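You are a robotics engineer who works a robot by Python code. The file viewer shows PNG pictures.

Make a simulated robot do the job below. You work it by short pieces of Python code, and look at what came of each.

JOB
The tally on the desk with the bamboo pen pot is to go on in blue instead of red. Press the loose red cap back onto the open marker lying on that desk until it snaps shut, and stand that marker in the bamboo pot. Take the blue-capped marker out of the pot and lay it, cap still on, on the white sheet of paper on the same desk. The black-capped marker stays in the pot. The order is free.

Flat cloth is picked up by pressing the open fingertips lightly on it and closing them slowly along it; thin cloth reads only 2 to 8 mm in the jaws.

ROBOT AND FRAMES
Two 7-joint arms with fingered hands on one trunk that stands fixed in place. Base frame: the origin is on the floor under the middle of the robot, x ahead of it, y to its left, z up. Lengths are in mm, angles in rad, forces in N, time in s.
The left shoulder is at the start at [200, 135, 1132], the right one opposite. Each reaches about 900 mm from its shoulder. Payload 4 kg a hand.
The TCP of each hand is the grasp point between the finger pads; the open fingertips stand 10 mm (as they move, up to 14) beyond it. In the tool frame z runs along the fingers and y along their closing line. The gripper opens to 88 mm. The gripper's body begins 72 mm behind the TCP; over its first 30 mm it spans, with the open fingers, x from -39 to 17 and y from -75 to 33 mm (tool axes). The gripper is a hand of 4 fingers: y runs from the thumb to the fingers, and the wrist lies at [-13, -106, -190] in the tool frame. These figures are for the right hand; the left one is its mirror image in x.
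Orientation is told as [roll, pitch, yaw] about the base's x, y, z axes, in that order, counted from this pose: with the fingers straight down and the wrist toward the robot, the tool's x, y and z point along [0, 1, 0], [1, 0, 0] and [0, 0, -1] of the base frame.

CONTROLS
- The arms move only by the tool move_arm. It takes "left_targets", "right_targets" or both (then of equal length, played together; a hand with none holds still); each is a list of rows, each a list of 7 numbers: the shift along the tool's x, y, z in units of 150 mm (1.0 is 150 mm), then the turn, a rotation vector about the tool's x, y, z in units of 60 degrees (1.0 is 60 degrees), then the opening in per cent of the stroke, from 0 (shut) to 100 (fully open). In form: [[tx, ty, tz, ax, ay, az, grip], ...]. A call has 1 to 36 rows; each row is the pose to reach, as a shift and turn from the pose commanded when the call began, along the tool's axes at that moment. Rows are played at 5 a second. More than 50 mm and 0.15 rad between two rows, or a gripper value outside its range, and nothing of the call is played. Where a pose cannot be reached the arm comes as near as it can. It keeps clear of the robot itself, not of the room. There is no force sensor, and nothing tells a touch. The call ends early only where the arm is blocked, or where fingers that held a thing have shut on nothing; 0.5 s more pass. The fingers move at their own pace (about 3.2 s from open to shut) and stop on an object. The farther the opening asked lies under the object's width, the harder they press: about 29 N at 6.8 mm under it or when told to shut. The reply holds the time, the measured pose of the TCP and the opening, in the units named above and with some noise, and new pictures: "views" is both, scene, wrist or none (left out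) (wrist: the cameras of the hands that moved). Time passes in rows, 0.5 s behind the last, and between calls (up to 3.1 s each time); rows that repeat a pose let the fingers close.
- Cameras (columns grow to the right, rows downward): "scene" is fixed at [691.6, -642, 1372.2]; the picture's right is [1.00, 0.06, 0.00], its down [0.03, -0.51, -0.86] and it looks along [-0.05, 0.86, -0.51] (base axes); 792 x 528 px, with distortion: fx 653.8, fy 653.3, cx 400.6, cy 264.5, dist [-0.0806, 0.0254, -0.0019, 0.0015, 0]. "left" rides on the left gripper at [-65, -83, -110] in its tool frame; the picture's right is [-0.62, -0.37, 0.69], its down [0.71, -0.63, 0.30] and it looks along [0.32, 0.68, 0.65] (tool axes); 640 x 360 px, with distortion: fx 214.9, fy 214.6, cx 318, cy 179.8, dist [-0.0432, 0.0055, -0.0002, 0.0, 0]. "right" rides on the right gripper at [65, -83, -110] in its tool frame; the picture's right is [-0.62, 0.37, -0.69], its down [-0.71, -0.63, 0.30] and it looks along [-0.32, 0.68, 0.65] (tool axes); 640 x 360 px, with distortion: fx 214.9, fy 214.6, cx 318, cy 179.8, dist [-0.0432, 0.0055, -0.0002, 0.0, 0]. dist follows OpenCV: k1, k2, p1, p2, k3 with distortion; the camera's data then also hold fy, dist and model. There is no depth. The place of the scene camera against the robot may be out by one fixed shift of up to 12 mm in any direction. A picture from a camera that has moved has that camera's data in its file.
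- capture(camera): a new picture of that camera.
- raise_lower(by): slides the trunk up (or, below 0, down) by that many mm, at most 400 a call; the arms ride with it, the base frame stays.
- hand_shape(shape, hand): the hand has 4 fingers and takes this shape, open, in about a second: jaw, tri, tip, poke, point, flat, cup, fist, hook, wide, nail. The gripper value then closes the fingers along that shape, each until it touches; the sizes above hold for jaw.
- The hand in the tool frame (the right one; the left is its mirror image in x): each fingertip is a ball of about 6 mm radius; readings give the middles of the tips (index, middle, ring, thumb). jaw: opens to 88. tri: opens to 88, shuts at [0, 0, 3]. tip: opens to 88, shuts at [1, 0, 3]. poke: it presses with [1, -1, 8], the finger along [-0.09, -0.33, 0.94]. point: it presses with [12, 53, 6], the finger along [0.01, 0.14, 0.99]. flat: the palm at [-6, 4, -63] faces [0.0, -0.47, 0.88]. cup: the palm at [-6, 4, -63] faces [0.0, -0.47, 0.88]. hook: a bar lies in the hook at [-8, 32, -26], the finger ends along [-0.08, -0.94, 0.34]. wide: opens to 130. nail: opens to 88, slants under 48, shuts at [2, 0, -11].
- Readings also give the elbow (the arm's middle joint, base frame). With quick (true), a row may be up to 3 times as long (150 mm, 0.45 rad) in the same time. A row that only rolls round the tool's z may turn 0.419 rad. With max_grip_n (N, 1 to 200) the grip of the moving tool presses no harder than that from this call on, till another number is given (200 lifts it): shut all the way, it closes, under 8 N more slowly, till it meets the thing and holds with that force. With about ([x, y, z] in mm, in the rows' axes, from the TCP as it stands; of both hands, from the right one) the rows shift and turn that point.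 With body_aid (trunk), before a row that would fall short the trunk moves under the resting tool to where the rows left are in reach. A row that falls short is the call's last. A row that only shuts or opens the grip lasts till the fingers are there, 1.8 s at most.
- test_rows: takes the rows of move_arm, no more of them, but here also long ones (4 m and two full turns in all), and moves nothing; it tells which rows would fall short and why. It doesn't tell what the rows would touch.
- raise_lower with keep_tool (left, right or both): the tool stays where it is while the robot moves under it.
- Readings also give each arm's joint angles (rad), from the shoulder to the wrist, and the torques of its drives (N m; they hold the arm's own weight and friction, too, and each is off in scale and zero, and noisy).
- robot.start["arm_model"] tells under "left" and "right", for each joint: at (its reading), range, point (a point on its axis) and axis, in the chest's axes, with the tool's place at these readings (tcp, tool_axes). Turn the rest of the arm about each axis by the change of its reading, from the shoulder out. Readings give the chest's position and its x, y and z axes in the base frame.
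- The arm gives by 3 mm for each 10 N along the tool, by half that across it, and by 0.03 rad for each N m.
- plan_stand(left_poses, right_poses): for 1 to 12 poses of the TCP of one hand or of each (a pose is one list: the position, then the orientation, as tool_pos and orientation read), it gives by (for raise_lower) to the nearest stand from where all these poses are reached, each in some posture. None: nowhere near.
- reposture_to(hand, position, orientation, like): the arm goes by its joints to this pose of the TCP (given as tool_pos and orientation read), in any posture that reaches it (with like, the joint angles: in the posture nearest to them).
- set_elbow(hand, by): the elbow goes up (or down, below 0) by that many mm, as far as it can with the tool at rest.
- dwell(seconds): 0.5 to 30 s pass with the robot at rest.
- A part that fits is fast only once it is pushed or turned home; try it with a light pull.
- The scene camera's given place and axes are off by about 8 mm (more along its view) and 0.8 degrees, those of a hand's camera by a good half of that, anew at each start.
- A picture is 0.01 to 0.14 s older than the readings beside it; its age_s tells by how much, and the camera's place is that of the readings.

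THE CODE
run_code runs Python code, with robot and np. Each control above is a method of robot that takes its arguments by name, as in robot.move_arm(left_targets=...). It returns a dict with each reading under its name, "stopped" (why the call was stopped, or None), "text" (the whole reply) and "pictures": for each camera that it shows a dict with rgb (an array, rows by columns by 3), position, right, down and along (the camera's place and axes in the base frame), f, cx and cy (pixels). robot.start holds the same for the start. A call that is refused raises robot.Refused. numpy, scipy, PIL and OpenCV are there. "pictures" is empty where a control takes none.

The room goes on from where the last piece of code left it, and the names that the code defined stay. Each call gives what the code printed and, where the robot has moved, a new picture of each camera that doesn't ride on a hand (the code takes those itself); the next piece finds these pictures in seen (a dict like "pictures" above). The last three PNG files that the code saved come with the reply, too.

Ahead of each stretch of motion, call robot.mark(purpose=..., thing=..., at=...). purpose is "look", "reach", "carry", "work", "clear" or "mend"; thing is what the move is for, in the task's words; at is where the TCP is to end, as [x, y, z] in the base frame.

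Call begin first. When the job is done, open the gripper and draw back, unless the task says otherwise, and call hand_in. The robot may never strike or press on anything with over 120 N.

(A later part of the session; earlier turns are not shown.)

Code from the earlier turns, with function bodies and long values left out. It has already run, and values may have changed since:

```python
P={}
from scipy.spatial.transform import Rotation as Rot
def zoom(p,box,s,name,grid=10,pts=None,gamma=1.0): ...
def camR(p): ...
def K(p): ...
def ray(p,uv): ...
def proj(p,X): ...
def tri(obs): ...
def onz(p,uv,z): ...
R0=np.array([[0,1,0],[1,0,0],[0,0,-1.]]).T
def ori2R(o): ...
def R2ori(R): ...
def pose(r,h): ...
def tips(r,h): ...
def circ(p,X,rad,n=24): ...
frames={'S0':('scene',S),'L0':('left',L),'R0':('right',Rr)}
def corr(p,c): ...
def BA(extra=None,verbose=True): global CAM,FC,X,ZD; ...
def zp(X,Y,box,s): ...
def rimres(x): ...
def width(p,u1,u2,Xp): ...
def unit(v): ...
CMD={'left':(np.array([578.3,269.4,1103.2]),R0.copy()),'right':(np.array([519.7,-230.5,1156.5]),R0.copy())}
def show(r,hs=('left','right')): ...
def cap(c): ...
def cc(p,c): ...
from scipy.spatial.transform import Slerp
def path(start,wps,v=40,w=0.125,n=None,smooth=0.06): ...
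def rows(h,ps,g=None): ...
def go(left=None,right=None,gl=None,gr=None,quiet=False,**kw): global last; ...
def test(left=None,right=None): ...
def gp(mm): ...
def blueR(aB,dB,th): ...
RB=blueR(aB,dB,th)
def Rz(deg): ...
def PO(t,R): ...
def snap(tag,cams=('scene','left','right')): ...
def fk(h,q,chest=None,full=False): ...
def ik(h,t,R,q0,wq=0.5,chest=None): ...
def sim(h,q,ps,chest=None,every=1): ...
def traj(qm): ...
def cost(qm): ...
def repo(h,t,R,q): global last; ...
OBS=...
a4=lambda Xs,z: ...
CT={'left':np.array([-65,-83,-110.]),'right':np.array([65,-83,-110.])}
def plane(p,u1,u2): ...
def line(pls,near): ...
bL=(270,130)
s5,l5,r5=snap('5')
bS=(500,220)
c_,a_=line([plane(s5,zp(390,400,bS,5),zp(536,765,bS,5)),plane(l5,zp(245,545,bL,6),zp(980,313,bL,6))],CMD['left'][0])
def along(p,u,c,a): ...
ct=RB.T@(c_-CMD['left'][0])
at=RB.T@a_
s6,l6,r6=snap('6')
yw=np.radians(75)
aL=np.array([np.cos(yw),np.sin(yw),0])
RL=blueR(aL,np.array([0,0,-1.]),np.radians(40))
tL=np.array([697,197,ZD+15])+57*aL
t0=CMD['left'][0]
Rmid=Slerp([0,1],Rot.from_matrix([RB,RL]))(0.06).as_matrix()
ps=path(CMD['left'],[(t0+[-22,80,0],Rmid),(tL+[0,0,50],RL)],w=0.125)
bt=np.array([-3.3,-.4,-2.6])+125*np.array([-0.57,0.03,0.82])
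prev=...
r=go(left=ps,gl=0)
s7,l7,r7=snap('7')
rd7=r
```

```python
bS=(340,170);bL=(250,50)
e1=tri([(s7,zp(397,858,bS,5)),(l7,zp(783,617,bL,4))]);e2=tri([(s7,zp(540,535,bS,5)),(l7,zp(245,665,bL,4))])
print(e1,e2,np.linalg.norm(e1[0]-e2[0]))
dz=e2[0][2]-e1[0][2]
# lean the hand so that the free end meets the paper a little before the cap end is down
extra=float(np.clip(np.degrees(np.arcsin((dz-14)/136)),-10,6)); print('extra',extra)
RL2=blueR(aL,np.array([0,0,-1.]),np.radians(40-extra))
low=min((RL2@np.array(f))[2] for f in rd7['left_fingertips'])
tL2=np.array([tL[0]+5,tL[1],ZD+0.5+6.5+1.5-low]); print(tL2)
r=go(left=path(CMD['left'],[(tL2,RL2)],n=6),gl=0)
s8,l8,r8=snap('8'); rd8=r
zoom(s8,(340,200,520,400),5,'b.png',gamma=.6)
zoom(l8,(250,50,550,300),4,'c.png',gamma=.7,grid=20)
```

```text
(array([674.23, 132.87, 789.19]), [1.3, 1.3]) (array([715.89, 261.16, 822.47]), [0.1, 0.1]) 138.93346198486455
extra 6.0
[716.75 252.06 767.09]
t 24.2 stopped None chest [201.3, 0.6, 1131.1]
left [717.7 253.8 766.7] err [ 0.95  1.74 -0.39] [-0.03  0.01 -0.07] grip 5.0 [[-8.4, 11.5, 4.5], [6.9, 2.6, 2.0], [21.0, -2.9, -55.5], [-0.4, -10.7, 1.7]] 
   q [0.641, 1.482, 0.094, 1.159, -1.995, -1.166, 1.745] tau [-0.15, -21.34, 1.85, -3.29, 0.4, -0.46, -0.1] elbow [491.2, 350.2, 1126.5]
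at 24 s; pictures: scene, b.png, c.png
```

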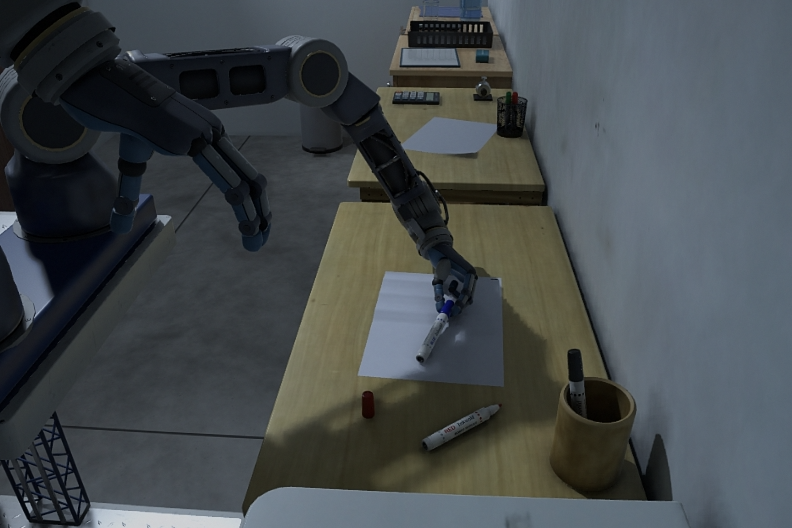

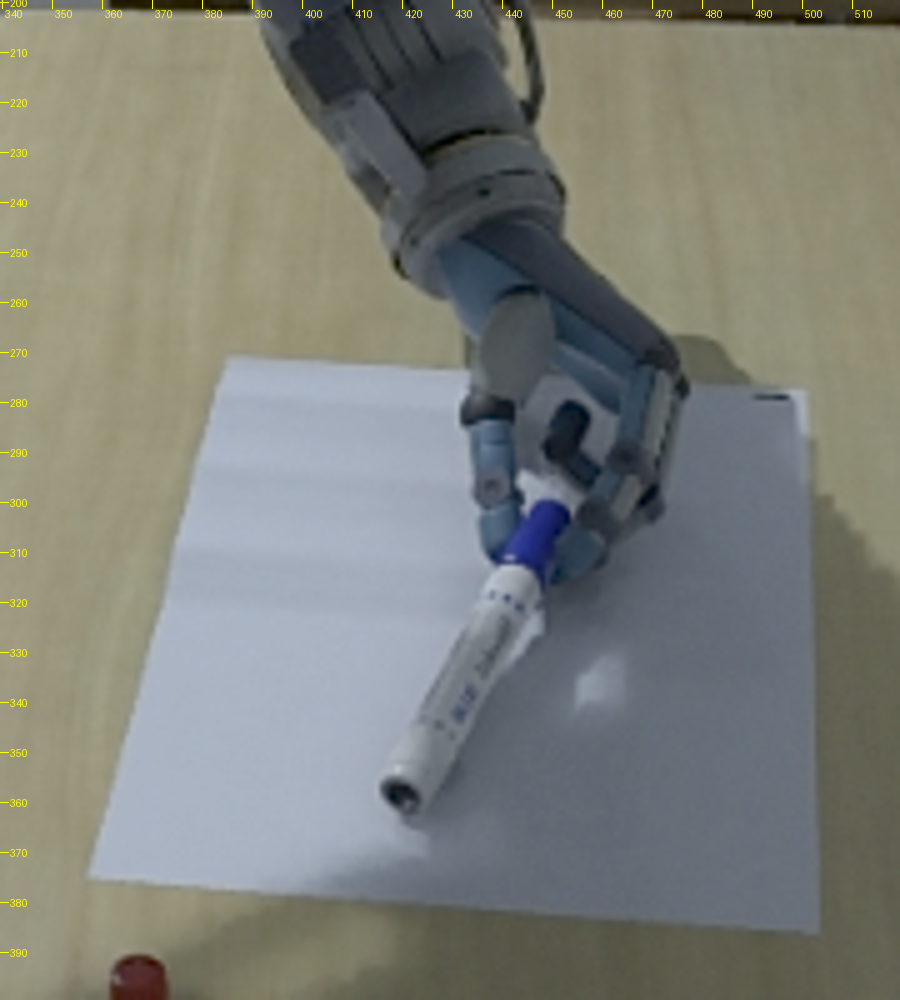

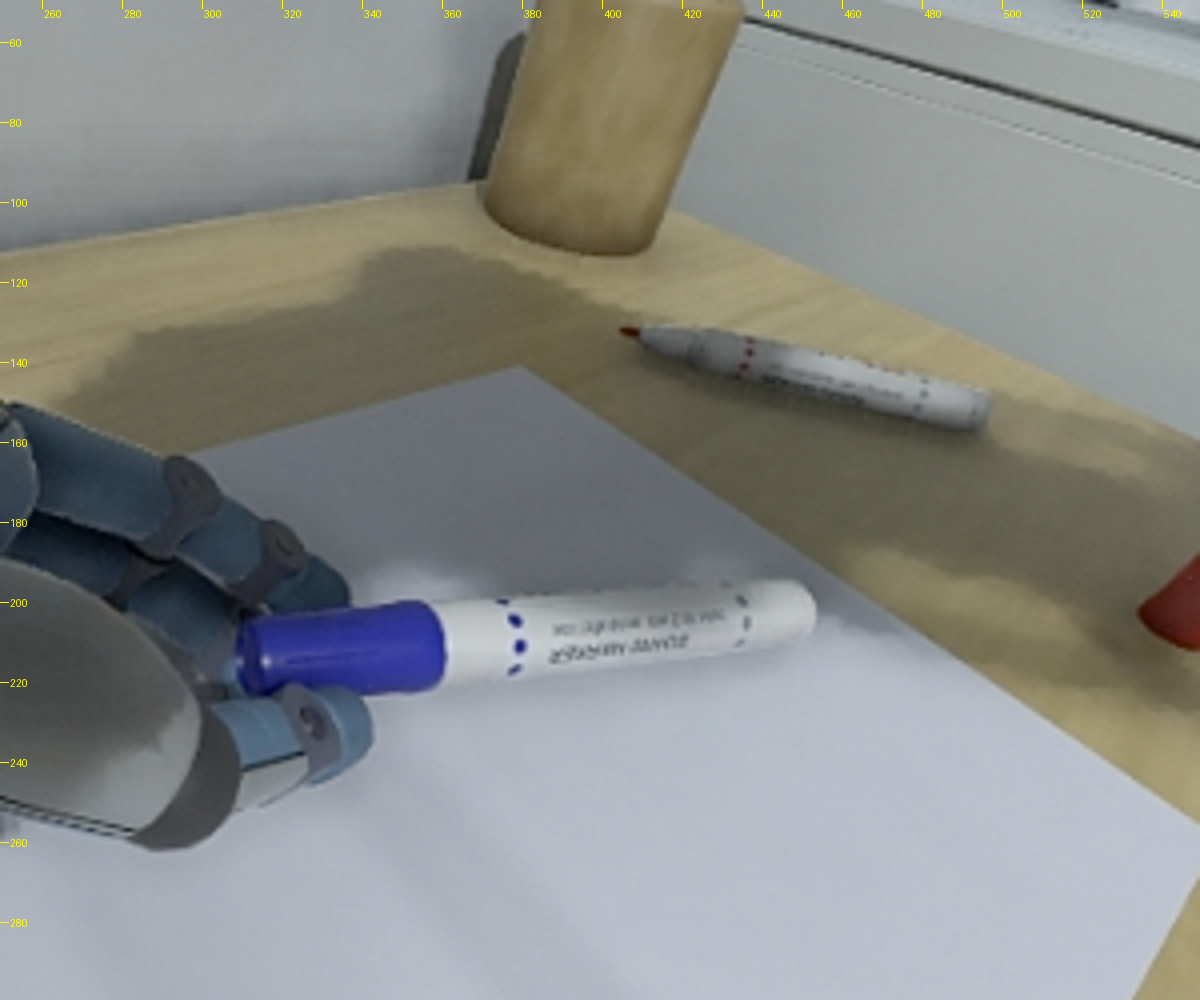

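```python
robot.mark(purpose='clear',thing='blue-capped marker',at=[*map(float,tL2)])
gs=[gp(x) for x in (7,10.2,13.4,16.6,20,24,30)]
r=go(left=[(tL2+[0,0,0.1*i],RL2) for i in range(len(gs))],gl=gs)
s9,l9,r9=snap('9'); rd9=r
zoom(s9,(340,200,520,400),5,'b.png',gamma=.6)
zoom(l9,(250,50,640,300),4,'c.png',gamma=.7,grid=20,pts=proj(l9,[X[k] for k in('tip','back','captop','capbot','pNL','pNR')]))
zoom(l7,(360,120,580,290),6,'a.png',gamma=.7,pts=proj(l7,[X[k] for k in('tip','back','captop','capbot','pNL','pNR')]))
```

```text
t 26.5 stopped None chest [201.3, 0.6, 1131.0]
left [717.  251.2 769.1] err [ 0.25 -0.86  1.41] [-0.    0.12 -0.13] grip 29.7 [[-6.5, 20.6, 3.2], [7.0, 20.9, 3.7], [21.1, -6.4, -45.5], [-0.1, -21.3, 2.1]] 
   q [0.641, 1.478, 0.094, 1.168, -1.991, -1.162, 1.74] tau [-0.07, -21.06, 1.67, -3.76, 0.3, -0.57, -0.03] elbow [492.6, 348.1, 1127.9]
at 27 s; pictures: scene, b.png, c.png, a.png
```

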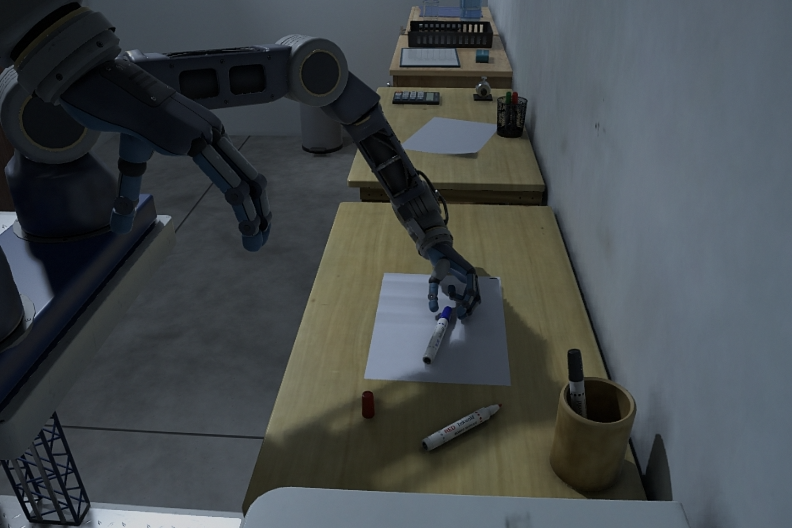

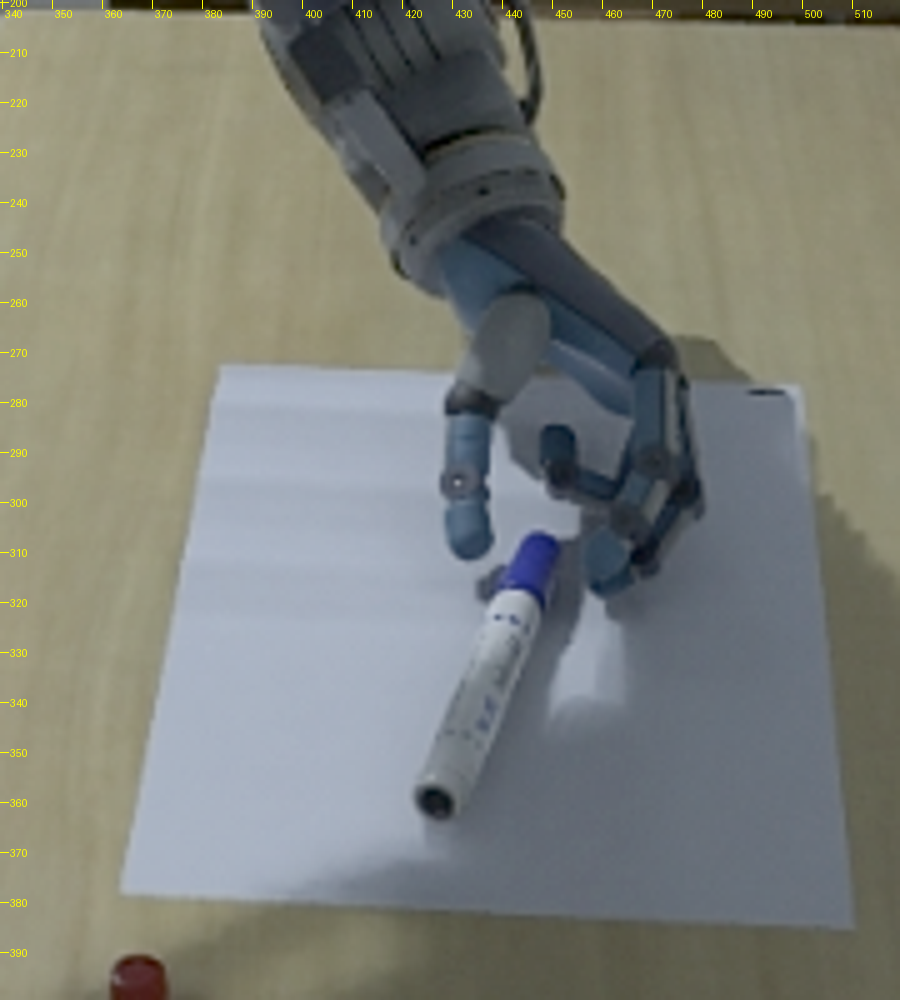

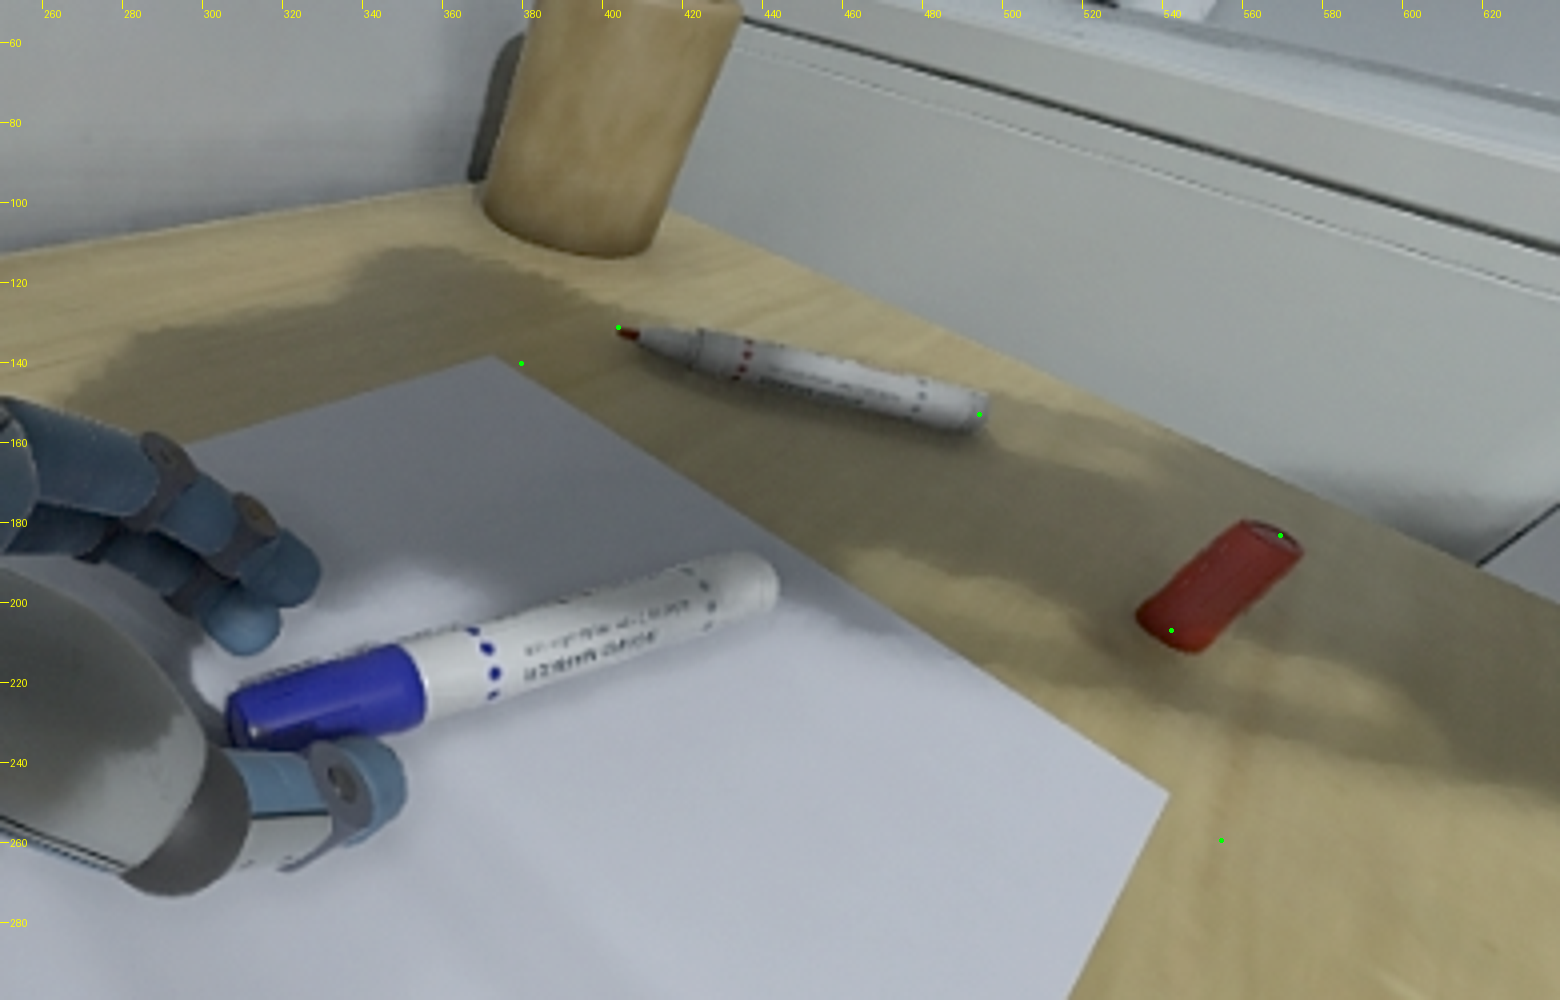

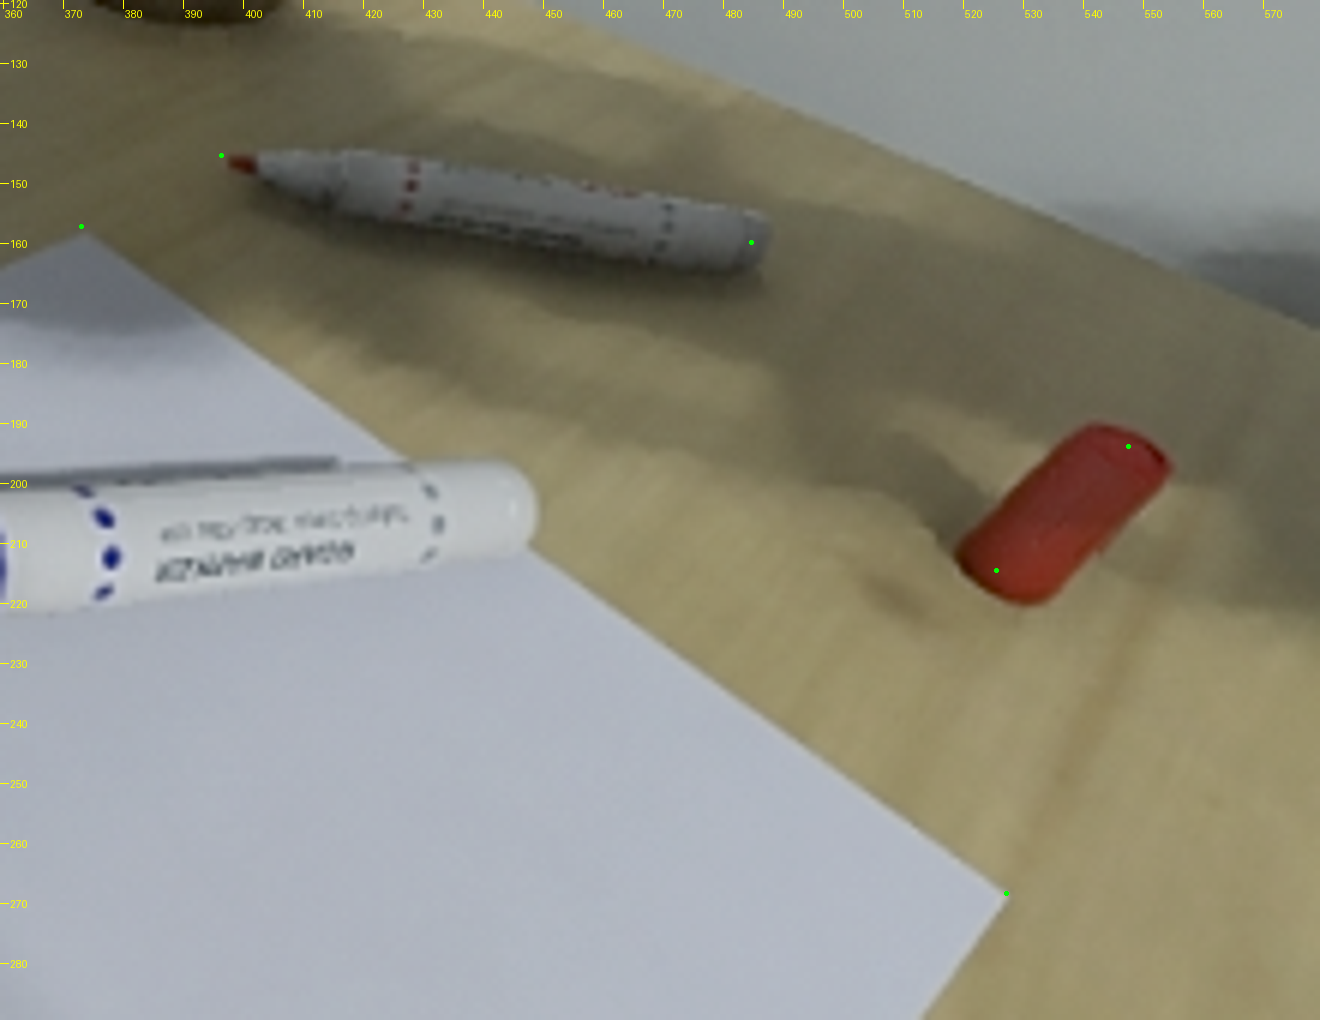

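```python
frames['L7']=('left',P['left7']);frames['L9']=('left',P['left9'])
b7=(360,120);b9=(250,50)
OBS+=[('tip','L7',zp(227,161,b7,6),.7),('back','L7',zp(759,243,b7,6),1),('pNR','L7',zp(86,232,b7,6),.5),('pNL','L7',zp(1010,897,b7,6),.5),('captop','L7',zp(1128,452,b7,6),.7),('capbot','L7',zp(1002,568,b7,6),1),('knot','L7',zp(893,598,b7,6),1.2),
('tip','L9',zp(616,331,b9,4),.7),('back','L9',zp(982,413,b9,4),1),('captop','L9',zp(1272,537,b9,4),.7),('capbot','L9',zp(1172,630,b9,4),1)]
a5=lambda Xs,z:a4(Xs,z)+list((Xs['captop']-Xs['capbot'])[:2]/.2)
BA(a5)
capxy=(X['captop']+X['capbot'])[:2]/2
RC=Rz(-55)@R0; tC=np.r_[capxy,ZD+21+3]
t0,Ra=CMD['left']; sl=Slerp([0,1],Rot.from_matrix([Ra,RC]))
ps=path(CMD['left'],[(t0+[0,0,55],sl(.05).as_matrix()),(tC+[0,0,75],RC),(tC,RC)],v=28,smooth=0.04)
for t,R in ps: print(t,R2ori(R))
test(left=ps)
```

```text
cost 24.263790193568596 222 desk 750.1955671614704 0.740995628160173
[[ 1.74  0.53 16.96  0.3  -0.02 -0.11]
 [ 0.51  0.34 -4.34  0.16  0.24  0.29]
 [-3.73 -3.31 -0.48  0.3  -0.66 -0.03]]
back [688.28 -41.01 758.78] [0.98 1.07 0.91] [('S0', [-0.2, -0.3]), ('L0', [0.4, 0.2]), ('R0', [0.7, 0.0]), ('L7', [-0.4, 0.2]), ('L9', [-0.6, 0.3])]
black [858.27 -21.83 901.91] [1.   0.57 0.54] [('S0', [-0.0, 0.0]), ('L0', [0.3, 0.2]), ('R0', [0.5, -0.2]), ('L1', [0.1, -0.0]), ('L2', [-0.0, 0.1])]
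blackM [863.41 -32.3  868.4 ] [1.24 0.77 0.78] [('S0', [0.1, -0.0]), ('L0', [0.1, -0.2]), ('R0', [-0.0, -0.4]), ('L2', [0.1, 0.2]), ('L1', [0.0, -0.4])]
blue [874.52 -14.69 901.9 ] [1.04 0.58 0.55] [('S0', [-0.2, 0.4]), ('L0', [-0.1, 0.1]), ('R0', [0.2, -0.1]), ('L1', [-0.0, 0.3]), ('L2', [-0.1, -0.1])]
blueM [881.18 -23.51 867.56] [1.33 0.88 0.87] [('S0', [0.0, -0.2]), ('L0', [-0.1, 0.1]), ('L2', [0.1, -0.8]), ('L1', [-0.3, 0.9])]
capbot [611.63  19.88 750.16] [0.85 0.96 0.83] [('S0', [0.1, -1.0]), ('L0', [0.2, -0.3]), ('R0', [0.0, 0.4]), ('L7', [0.0, 0.9]), ('L9', [-0.5, 0.2])]
captop [611.63  19.9  784.81] [0.85 0.96 0.81] [('S0', [0.2, 0.4]), ('L0', [-0.2, 0.2]), ('R0', [0.3, 0.1]), ('L7', [-0.1, -0.1]), ('L9', [0.4, 0.0])]
knot [623.3   45.78 750.32] [0.98 1.08 0.86] [('S0', [-0.1, 0.2]), ('L0', [-0.6, 0.0]), ('R0', [-0.1, 0.6]), ('L7', [0.2, -0.1])]
pFL [605.01 391.52 750.94] [1.28 1.51 0.96] [('S0', [-0.1, 0.4]), ('L0', [-0.2, 0.1])]
pFR [814.52 381.76 750.66] [1.4  1.28 0.89] [('S0', [-0.0, -0.0]), ('L0', [-0.1, 0.1])]
pNL [588.07  98.5  750.13] [0.86 0.93 0.76] [('S0', [-0.1, 0.0]), ('L0', [0.0, -0.3]), ('R0', [-0.2, -0.2]), ('L7', [0.1, -0.0])]
pNR [796.98  85.78 750.51] [0.93 0.73 0.75] [('S0', [0.1, 0.1]), ('L0', [0.1, 0.1]), ('R0', [-0.1, -0.0]), ('L1', [0.0, -0.0]), ('L7', [-0.1, -0.3])]
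tip [790.87  40.26 758.12] [0.98 0.8  0.83] [('S0', [0.5, -0.3]), ('L0', [0.2, 0.0]), ('R0', [0.1, 0.3]), ('L1', [0.6, 0.1]), ('L7', [-0.4, -0.2]), ('L9', [0.3, -0.4])]
[716.75 252.05 775.  ] [-0.97 -0.   -0.27]
[716.72 251.98 789.2 ] [-0.96 -0.01 -0.27]
[715.97 250.34 808.82] [-0.94 -0.01 -0.29]
[710.74 238.79 822.46] [-0.88 -0.03 -0.33]
[701.16 217.61 826.59] [-0.79 -0.05 -0.39]
[690.88 194.92 829.21] [-0.7  -0.07 -0.45]
[680.59 172.19 831.81] [-0.61 -0.08 -0.52]
[670.3  149.47 834.4 ] [-0.52 -0.09 -0.59]
[660.01 126.74 837.  ] [-0.43 -0.09 -0.66]
[649.72 104.01 839.59] [-0.33 -0.08 -0.72]
[639.43  81.29 842.19] [-0.24 -0.07 -0.79]
[629.14  58.57 844.77] [-0.15 -0.05 -0.85]
[619.25  36.72 846.29] [-0.06 -0.02 -0.92]
[612.91  22.73 838.26] [-0.01 -0.   -0.95]
[611.67  19.98 816.54] [-0.   -0.   -0.96]
[611.63  19.89 795.53] [-0.   -0.   -0.96]
[611.63  19.89 781.38] [ 0.    0.   -0.96]
[611.63  19.89 774.2 ] [ 0.    0.   -0.96]
every row is in reach
left fingertips at the last pose, as now bent (base frame): [[618.0, -1.0, 771.0], [629.0, 7.0, 771.0], [625.0, 37.0, 820.0], [600.0, 37.0, 772.0]]
at 27 s; pictures: scene
```

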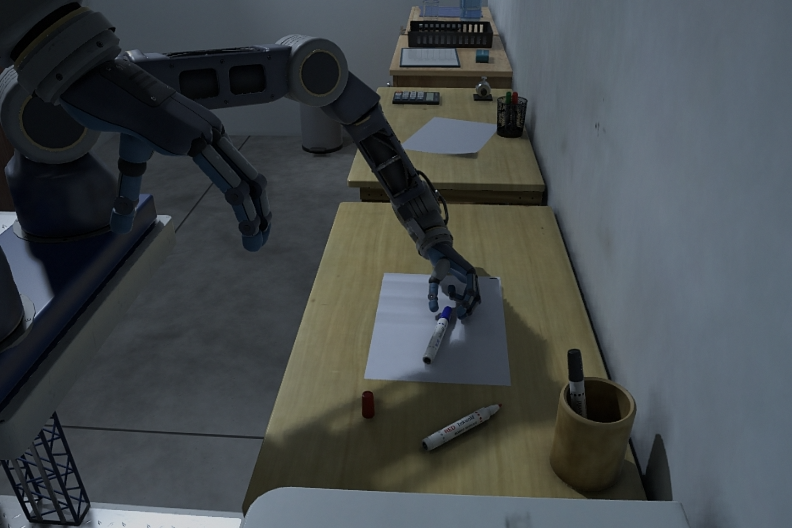

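```python
tC=np.r_[capxy,ZD+22+3]-RC[:,1]*0.8
ps=path(CMD['left'],[(t0+[0,0,50],sl(.05).as_matrix()),(tC+[0,0,60],RC),(tC,RC)],v=28,smooth=0.04)
robot.mark(purpose='reach',thing='red cap',at=[*map(float,tC)])
_go=go
def go(*a,**k):
    r=_go(*a,**k)
    for key in r:
        if 'reach' in key or 'block' in key or 'short' in key: print('!!',key,r[key])
    return r
r=go(left=ps,gl=gp(30))
def look(tag,cs,cl,cr,pp=None,tp=None,half=(45,60,60)):
    cams=snap(tag)
    for p,c,nm,hf in zip(cams,(cs,cl,cr),'abc',half):
        if c is None: continue
        u=proj(p,c).round().astype(int); H,W=p['rgb'].shape[:2]
        u=np.clip(u,hf,[W-hf,H-hf]); box=(int(u[0]-hf),int(u[1]-hf),int(u[0]+hf),int(u[1]+hf)); s=int(round(480/hf))
        q=[]
        if pp is not None: q.append(np.atleast_2d(proj(p,pp)))
        if tp is not None: q+=[circ(p,x,6,16) for x in tp]
        zoom(p,box,s,nm+'.png',gamma=.55,pts=np.vstack(q) if q else None); BOX[nm]=(box,s); print(nm,box,s)
    return cams
BOX={}
def z(nm,x,y): return zp(x,y,*BOX[nm])
s10,l10,r10=look('10',tC,tC,None,[X['captop'],X['capbot']],tips(r,'left'))
print('cam tcp',P['left10']['position']-RC@CT['left']-tC)
```

```text
t 30.5 stopped None chest [201.5, 0.5, 1129.9]
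left [610.2  19.8 775.6] err [-0.97 -0.75  0.4 ] [-0.29  0.22 -0.  ] grip 30.3 [[-6.5, 20.6, 3.2], [7.0, 20.9, 3.7], [21.1, -6.4, -45.5], [-0.1, -21.3, 2.1]] 
   q [0.12, 1.038, 0.194, 2.129, -0.808, -0.527, -0.204] tau [-0.45, -17.47, 1.93, -1.06, 0.01, -0.45, -0.07] elbow [527.8, 167.7, 1283.0]
a (322, 354, 412, 444) 11
b (264, 160, 384, 280) 8
cam tcp [ 1.18 -0.75 -0.2 ]
at 31 s; pictures: scene, a.png, b.png
```

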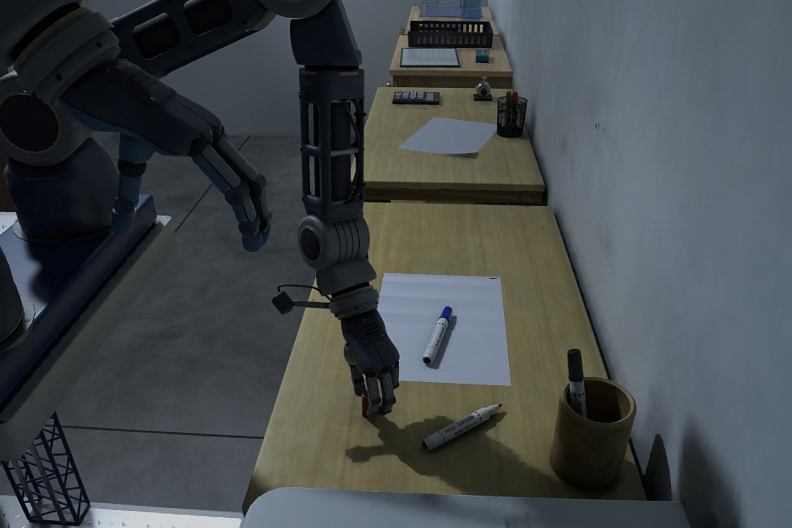

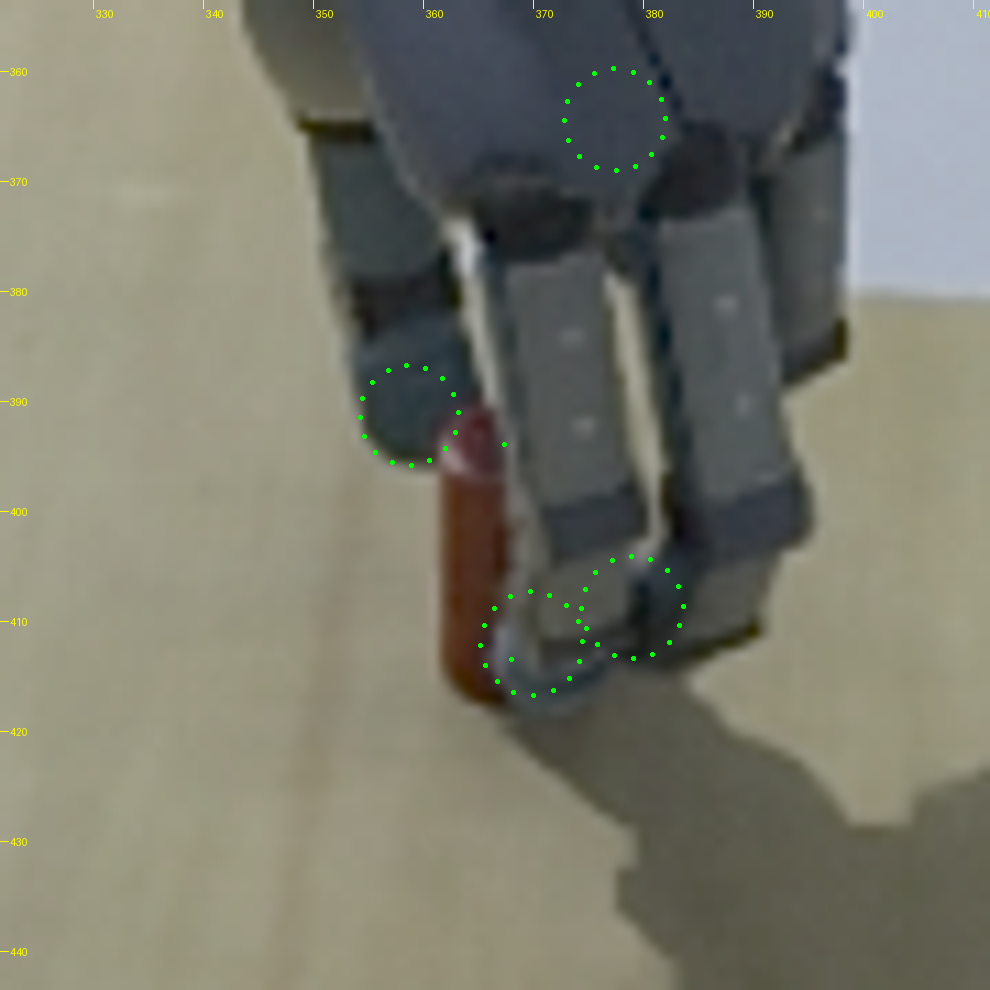

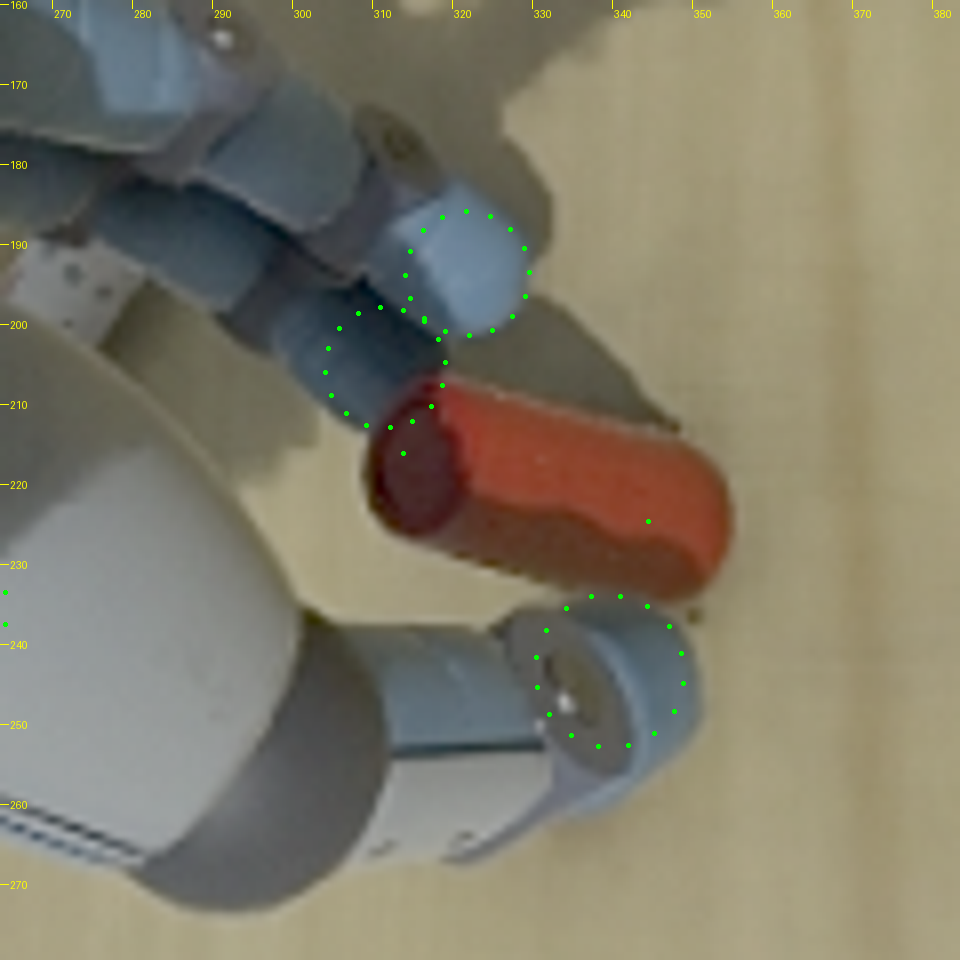

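```python
r=go(left=[CMD['left']],gl=0,max_grip_n=14)
s11,l11,r11=look('11',tC,tC,tC,[X['captop'],X['capbot']],tips(r,'left'),half=(45,60,30))
```

```text
t 32.4 stopped None chest [201.5, 0.6, 1129.9]
left [610.5  20.  776. ] err [-0.67 -0.55  0.8 ] [-0.29  0.22 -0.  ] grip 7.2 [[-6.6, 10.5, 4.1], [8.0, 4.8, 2.6], [21.0, -6.4, -51.3], [0.1, -12.2, 2.1]] 
   q [0.12, 1.037, 0.194, 2.129, -0.81, -0.527, -0.204] tau [-0.29, -16.52, 1.73, -1.02, -0.09, -0.37, 0.0] elbow [525.3, 170.2, 1283.4]
a (322, 354, 412, 444) 11
b (264, 159, 384, 279) 8
c (82, 102, 142, 162) 16
at 32 s; pictures: scene, a.png, b.png, c.png
```

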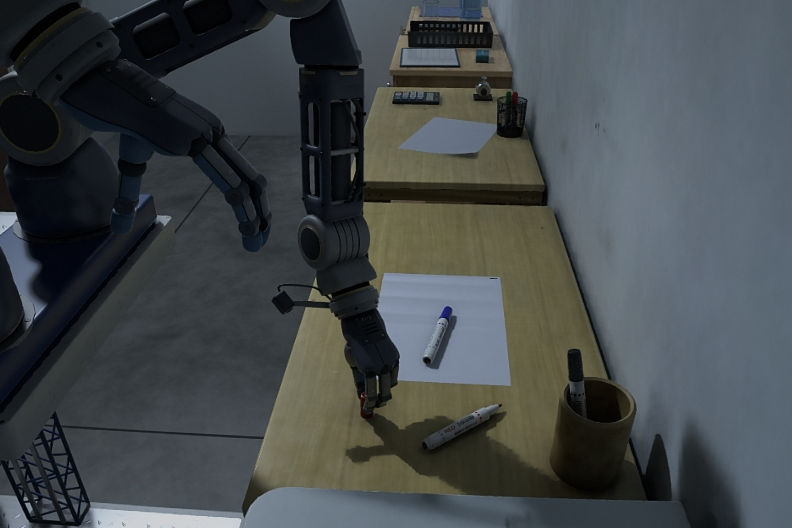

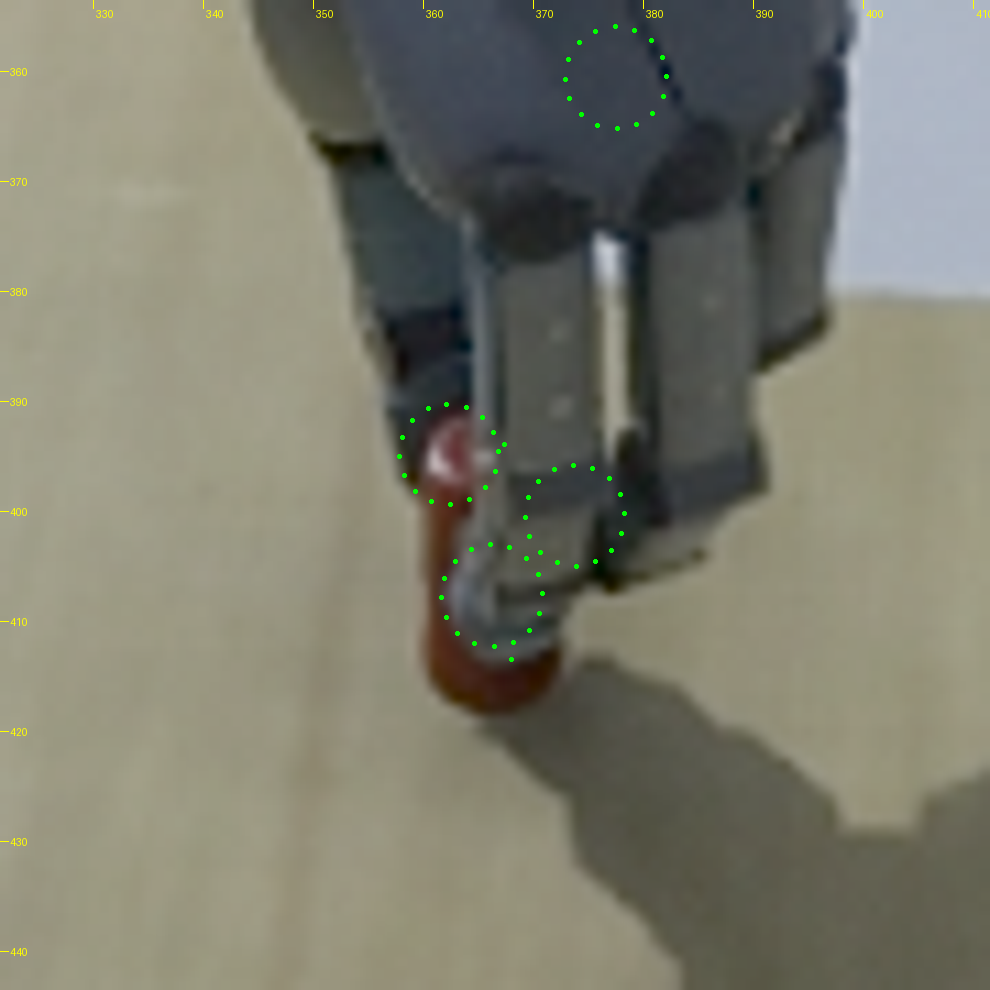

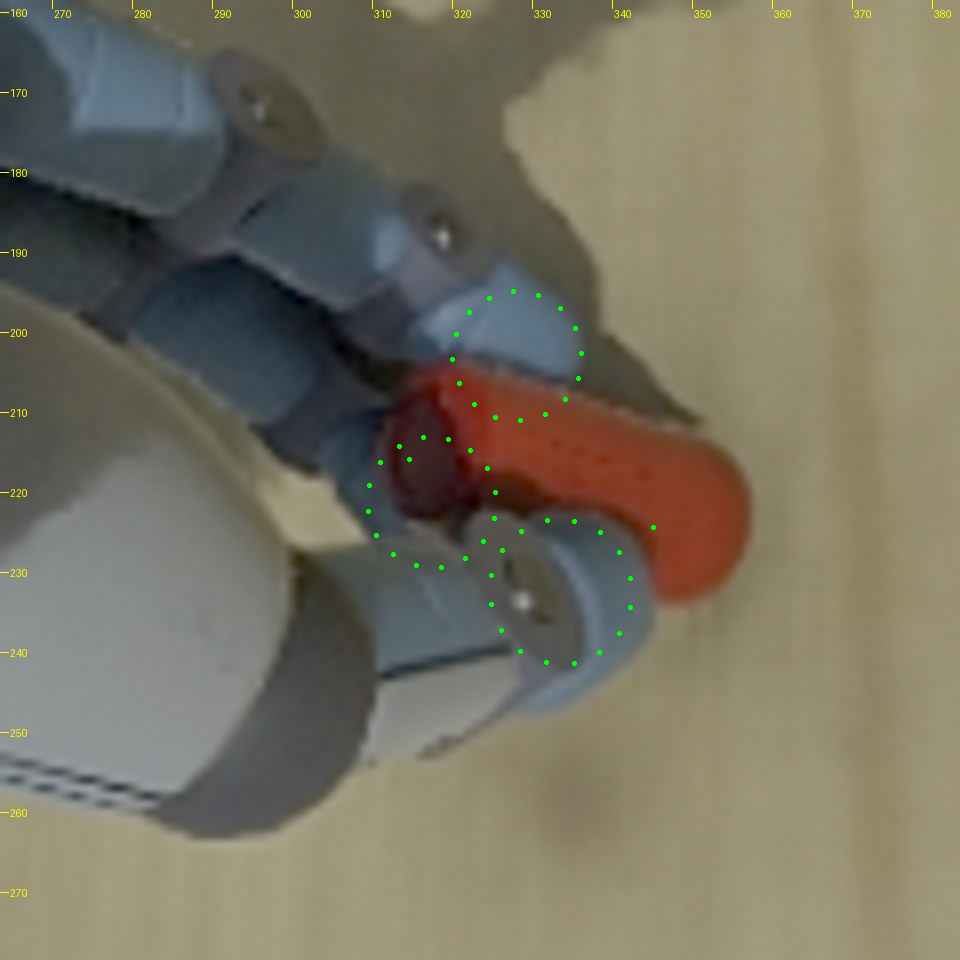

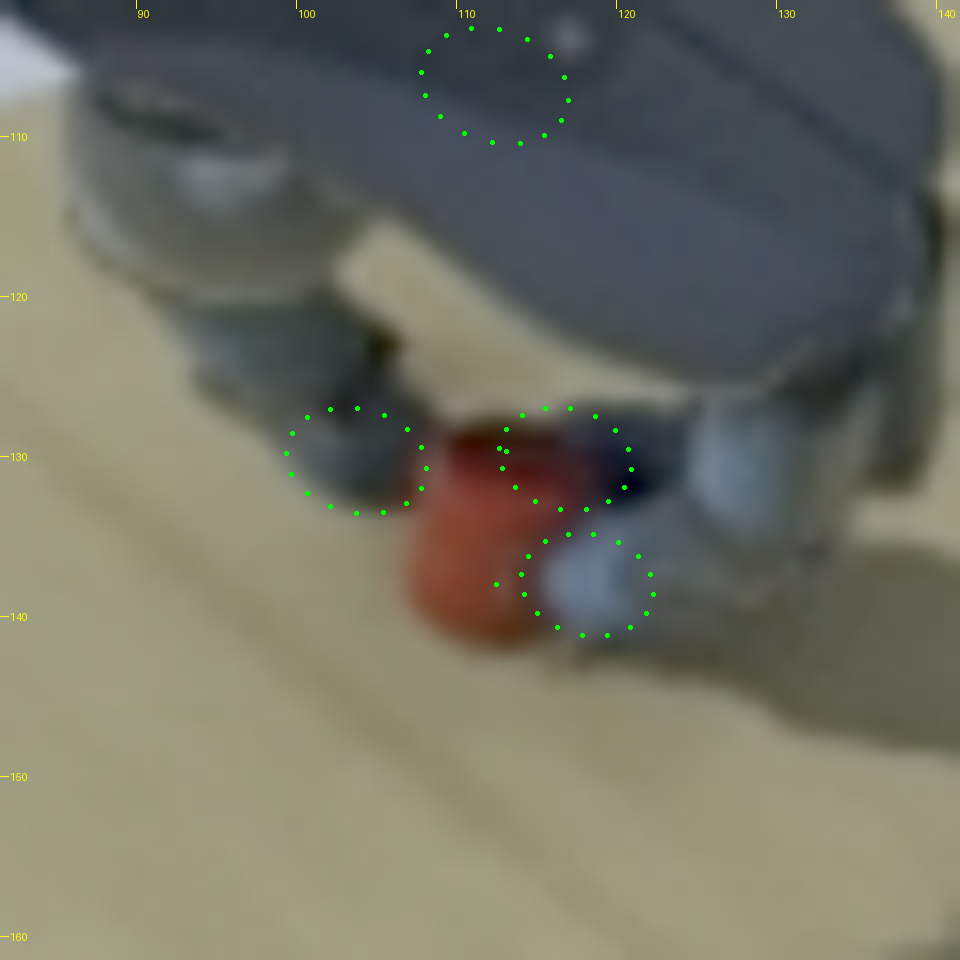

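```python
r=robot.dwell(seconds=0.5);show(r,['left'])
s12,l12,r12=look('12',tC,tC,None,[X['captop'],X['capbot']],tips(r,'left'),half=(45,60,30))
aR=X['tip']-X['back'];aR[2]=0;aR=unit(aR);yawR=np.degrees(np.arctan2(aR[1],aR[0]))-90;print(yawR)
RR=Rz(yawR)@R0; gR=X['back']+80*aR
tW=np.array([640,215,885.]); RW=Rz(-45)@R0
qr0=np.array(r['right_joint angles'])
for q3 in(-0.6,-0.3,0,0.3):
    qr,e=ik('right',gR+[0,0,90],RR,[-0.4+q3,1.0,q3,1.7,-1.2,-1.0,-1.0]);print(qr,e,fk('right',qr,full=True)[2][3])
for s in np.linspace(0,1,11):
    t,R,J=fk('right',qr0+(qr-qr0)*s,full=True); print(round(s,1),t,R2ori(R),'cam',t+R@[65,-83,-110],'el',J[3])
```

```text
t 32.9 stopped None chest [201.5, 0.5, 1129.9]
left [610.5  20.  776.1] err [-0.67 -0.55  0.9 ] [-0.29  0.22 -0.  ] grip 6.8 [[-6.6, 10.5, 4.1], [8.0, 4.8, 2.6], [20.9, -6.3, -53.6], [0.1, -12.2, 2.1]] 
   q [0.12, 1.037, 0.194, 2.129, -0.81, -0.527, -0.204] tau [-0.34, -16.84, 1.8, -0.9, -0.09, -0.32, 0.0] elbow [525.3, 170.2, 1283.4]
a (322, 354, 412, 444) 11
b (265, 159, 385, 279) 8
-51.613300279334226
[-1.08  1.39 -1.09  1.59 -2.31 -0.58 -2.27] 0.00133883599134612 [ 397.28  165.9  1178.1 ]
[-1.05  1.34 -1.02  1.59 -2.44 -0.53 -2.18] 0.0011943259486992435 [ 403.68  158.62 1193.89]
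[-1.03  1.3  -0.96  1.59 -2.56 -0.5  -2.1 ] 0.0012386931966948801 [ 409.25  151.7  1206.21]
[ 0.29  1.56  1.3   1.59  1.06 -1.7  -0.91] 0.002284332223736874 [ 555.99 -202.88 1122.69]
0.0 [ 518.59 -230.66 1157.91] [ 0.  0. -0.] cam [ 435.91 -165.63 1268.13] el [ 144.71 -134.71 1488.42]
0.1 [ 593.05 -217.89 1141.71] [-0.1  -0.06  0.03] cam [ 501.96 -144.71 1239.48] el [ 211.25 -140.25 1492.5 ]
0.2 [ 661.19 -189.68 1116.05] [-0.16 -0.13  0.06] cam [ 561.28 -114.28 1202.92] el [ 276.42 -147.09 1484.39]
0.3 [ 718.14 -150.23 1083.72] [-0.17 -0.21  0.07] cam [ 610.98  -75.59 1162.21] el [ 338.07 -154.89 1464.86]
0.4 [ 761.2  -105.55 1048.58] [-0.14 -0.28  0.05] cam [ 649.94  -31.56 1121.78] el [ 394.34 -163.27 1435.  ]
0.5 [ 789.99  -62.28 1013.8 ] [-0.08 -0.33 -0.02] cam [ 678.98   13.58 1085.48] el [ 443.68 -171.8  1396.16]
0.6 [805.62 -26.25 980.7 ] [ 0.01 -0.36 -0.15] cam [ 700.49   55.   1055.28] el [ 484.92 -180.08 1349.88]
0.7 [809.41  -1.25 948.68] [ 0.08 -0.33 -0.32] cam [ 717.25   88.15 1030.71] el [ 517.18 -187.69 1297.76]
0.8 [801.83  11.62 916.24] [ 0.12 -0.25 -0.51] cam [ 731.25  109.71 1009.04] el [ 539.93 -194.26 1241.45]
0.9 [782.49  13.86 882.58] [ 0.1  -0.14 -0.71] cam [742.81 118.18 986.3 ] el [ 552.88 -199.43 1182.57]
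1.0 [750.98   8.66 848.78] [ 0.  -0.  -0.9] cam [750.39 114.08 958.78] el [ 555.99 -202.88 1122.69]
at 33 s; pictures: scene, a.png, b.png
```

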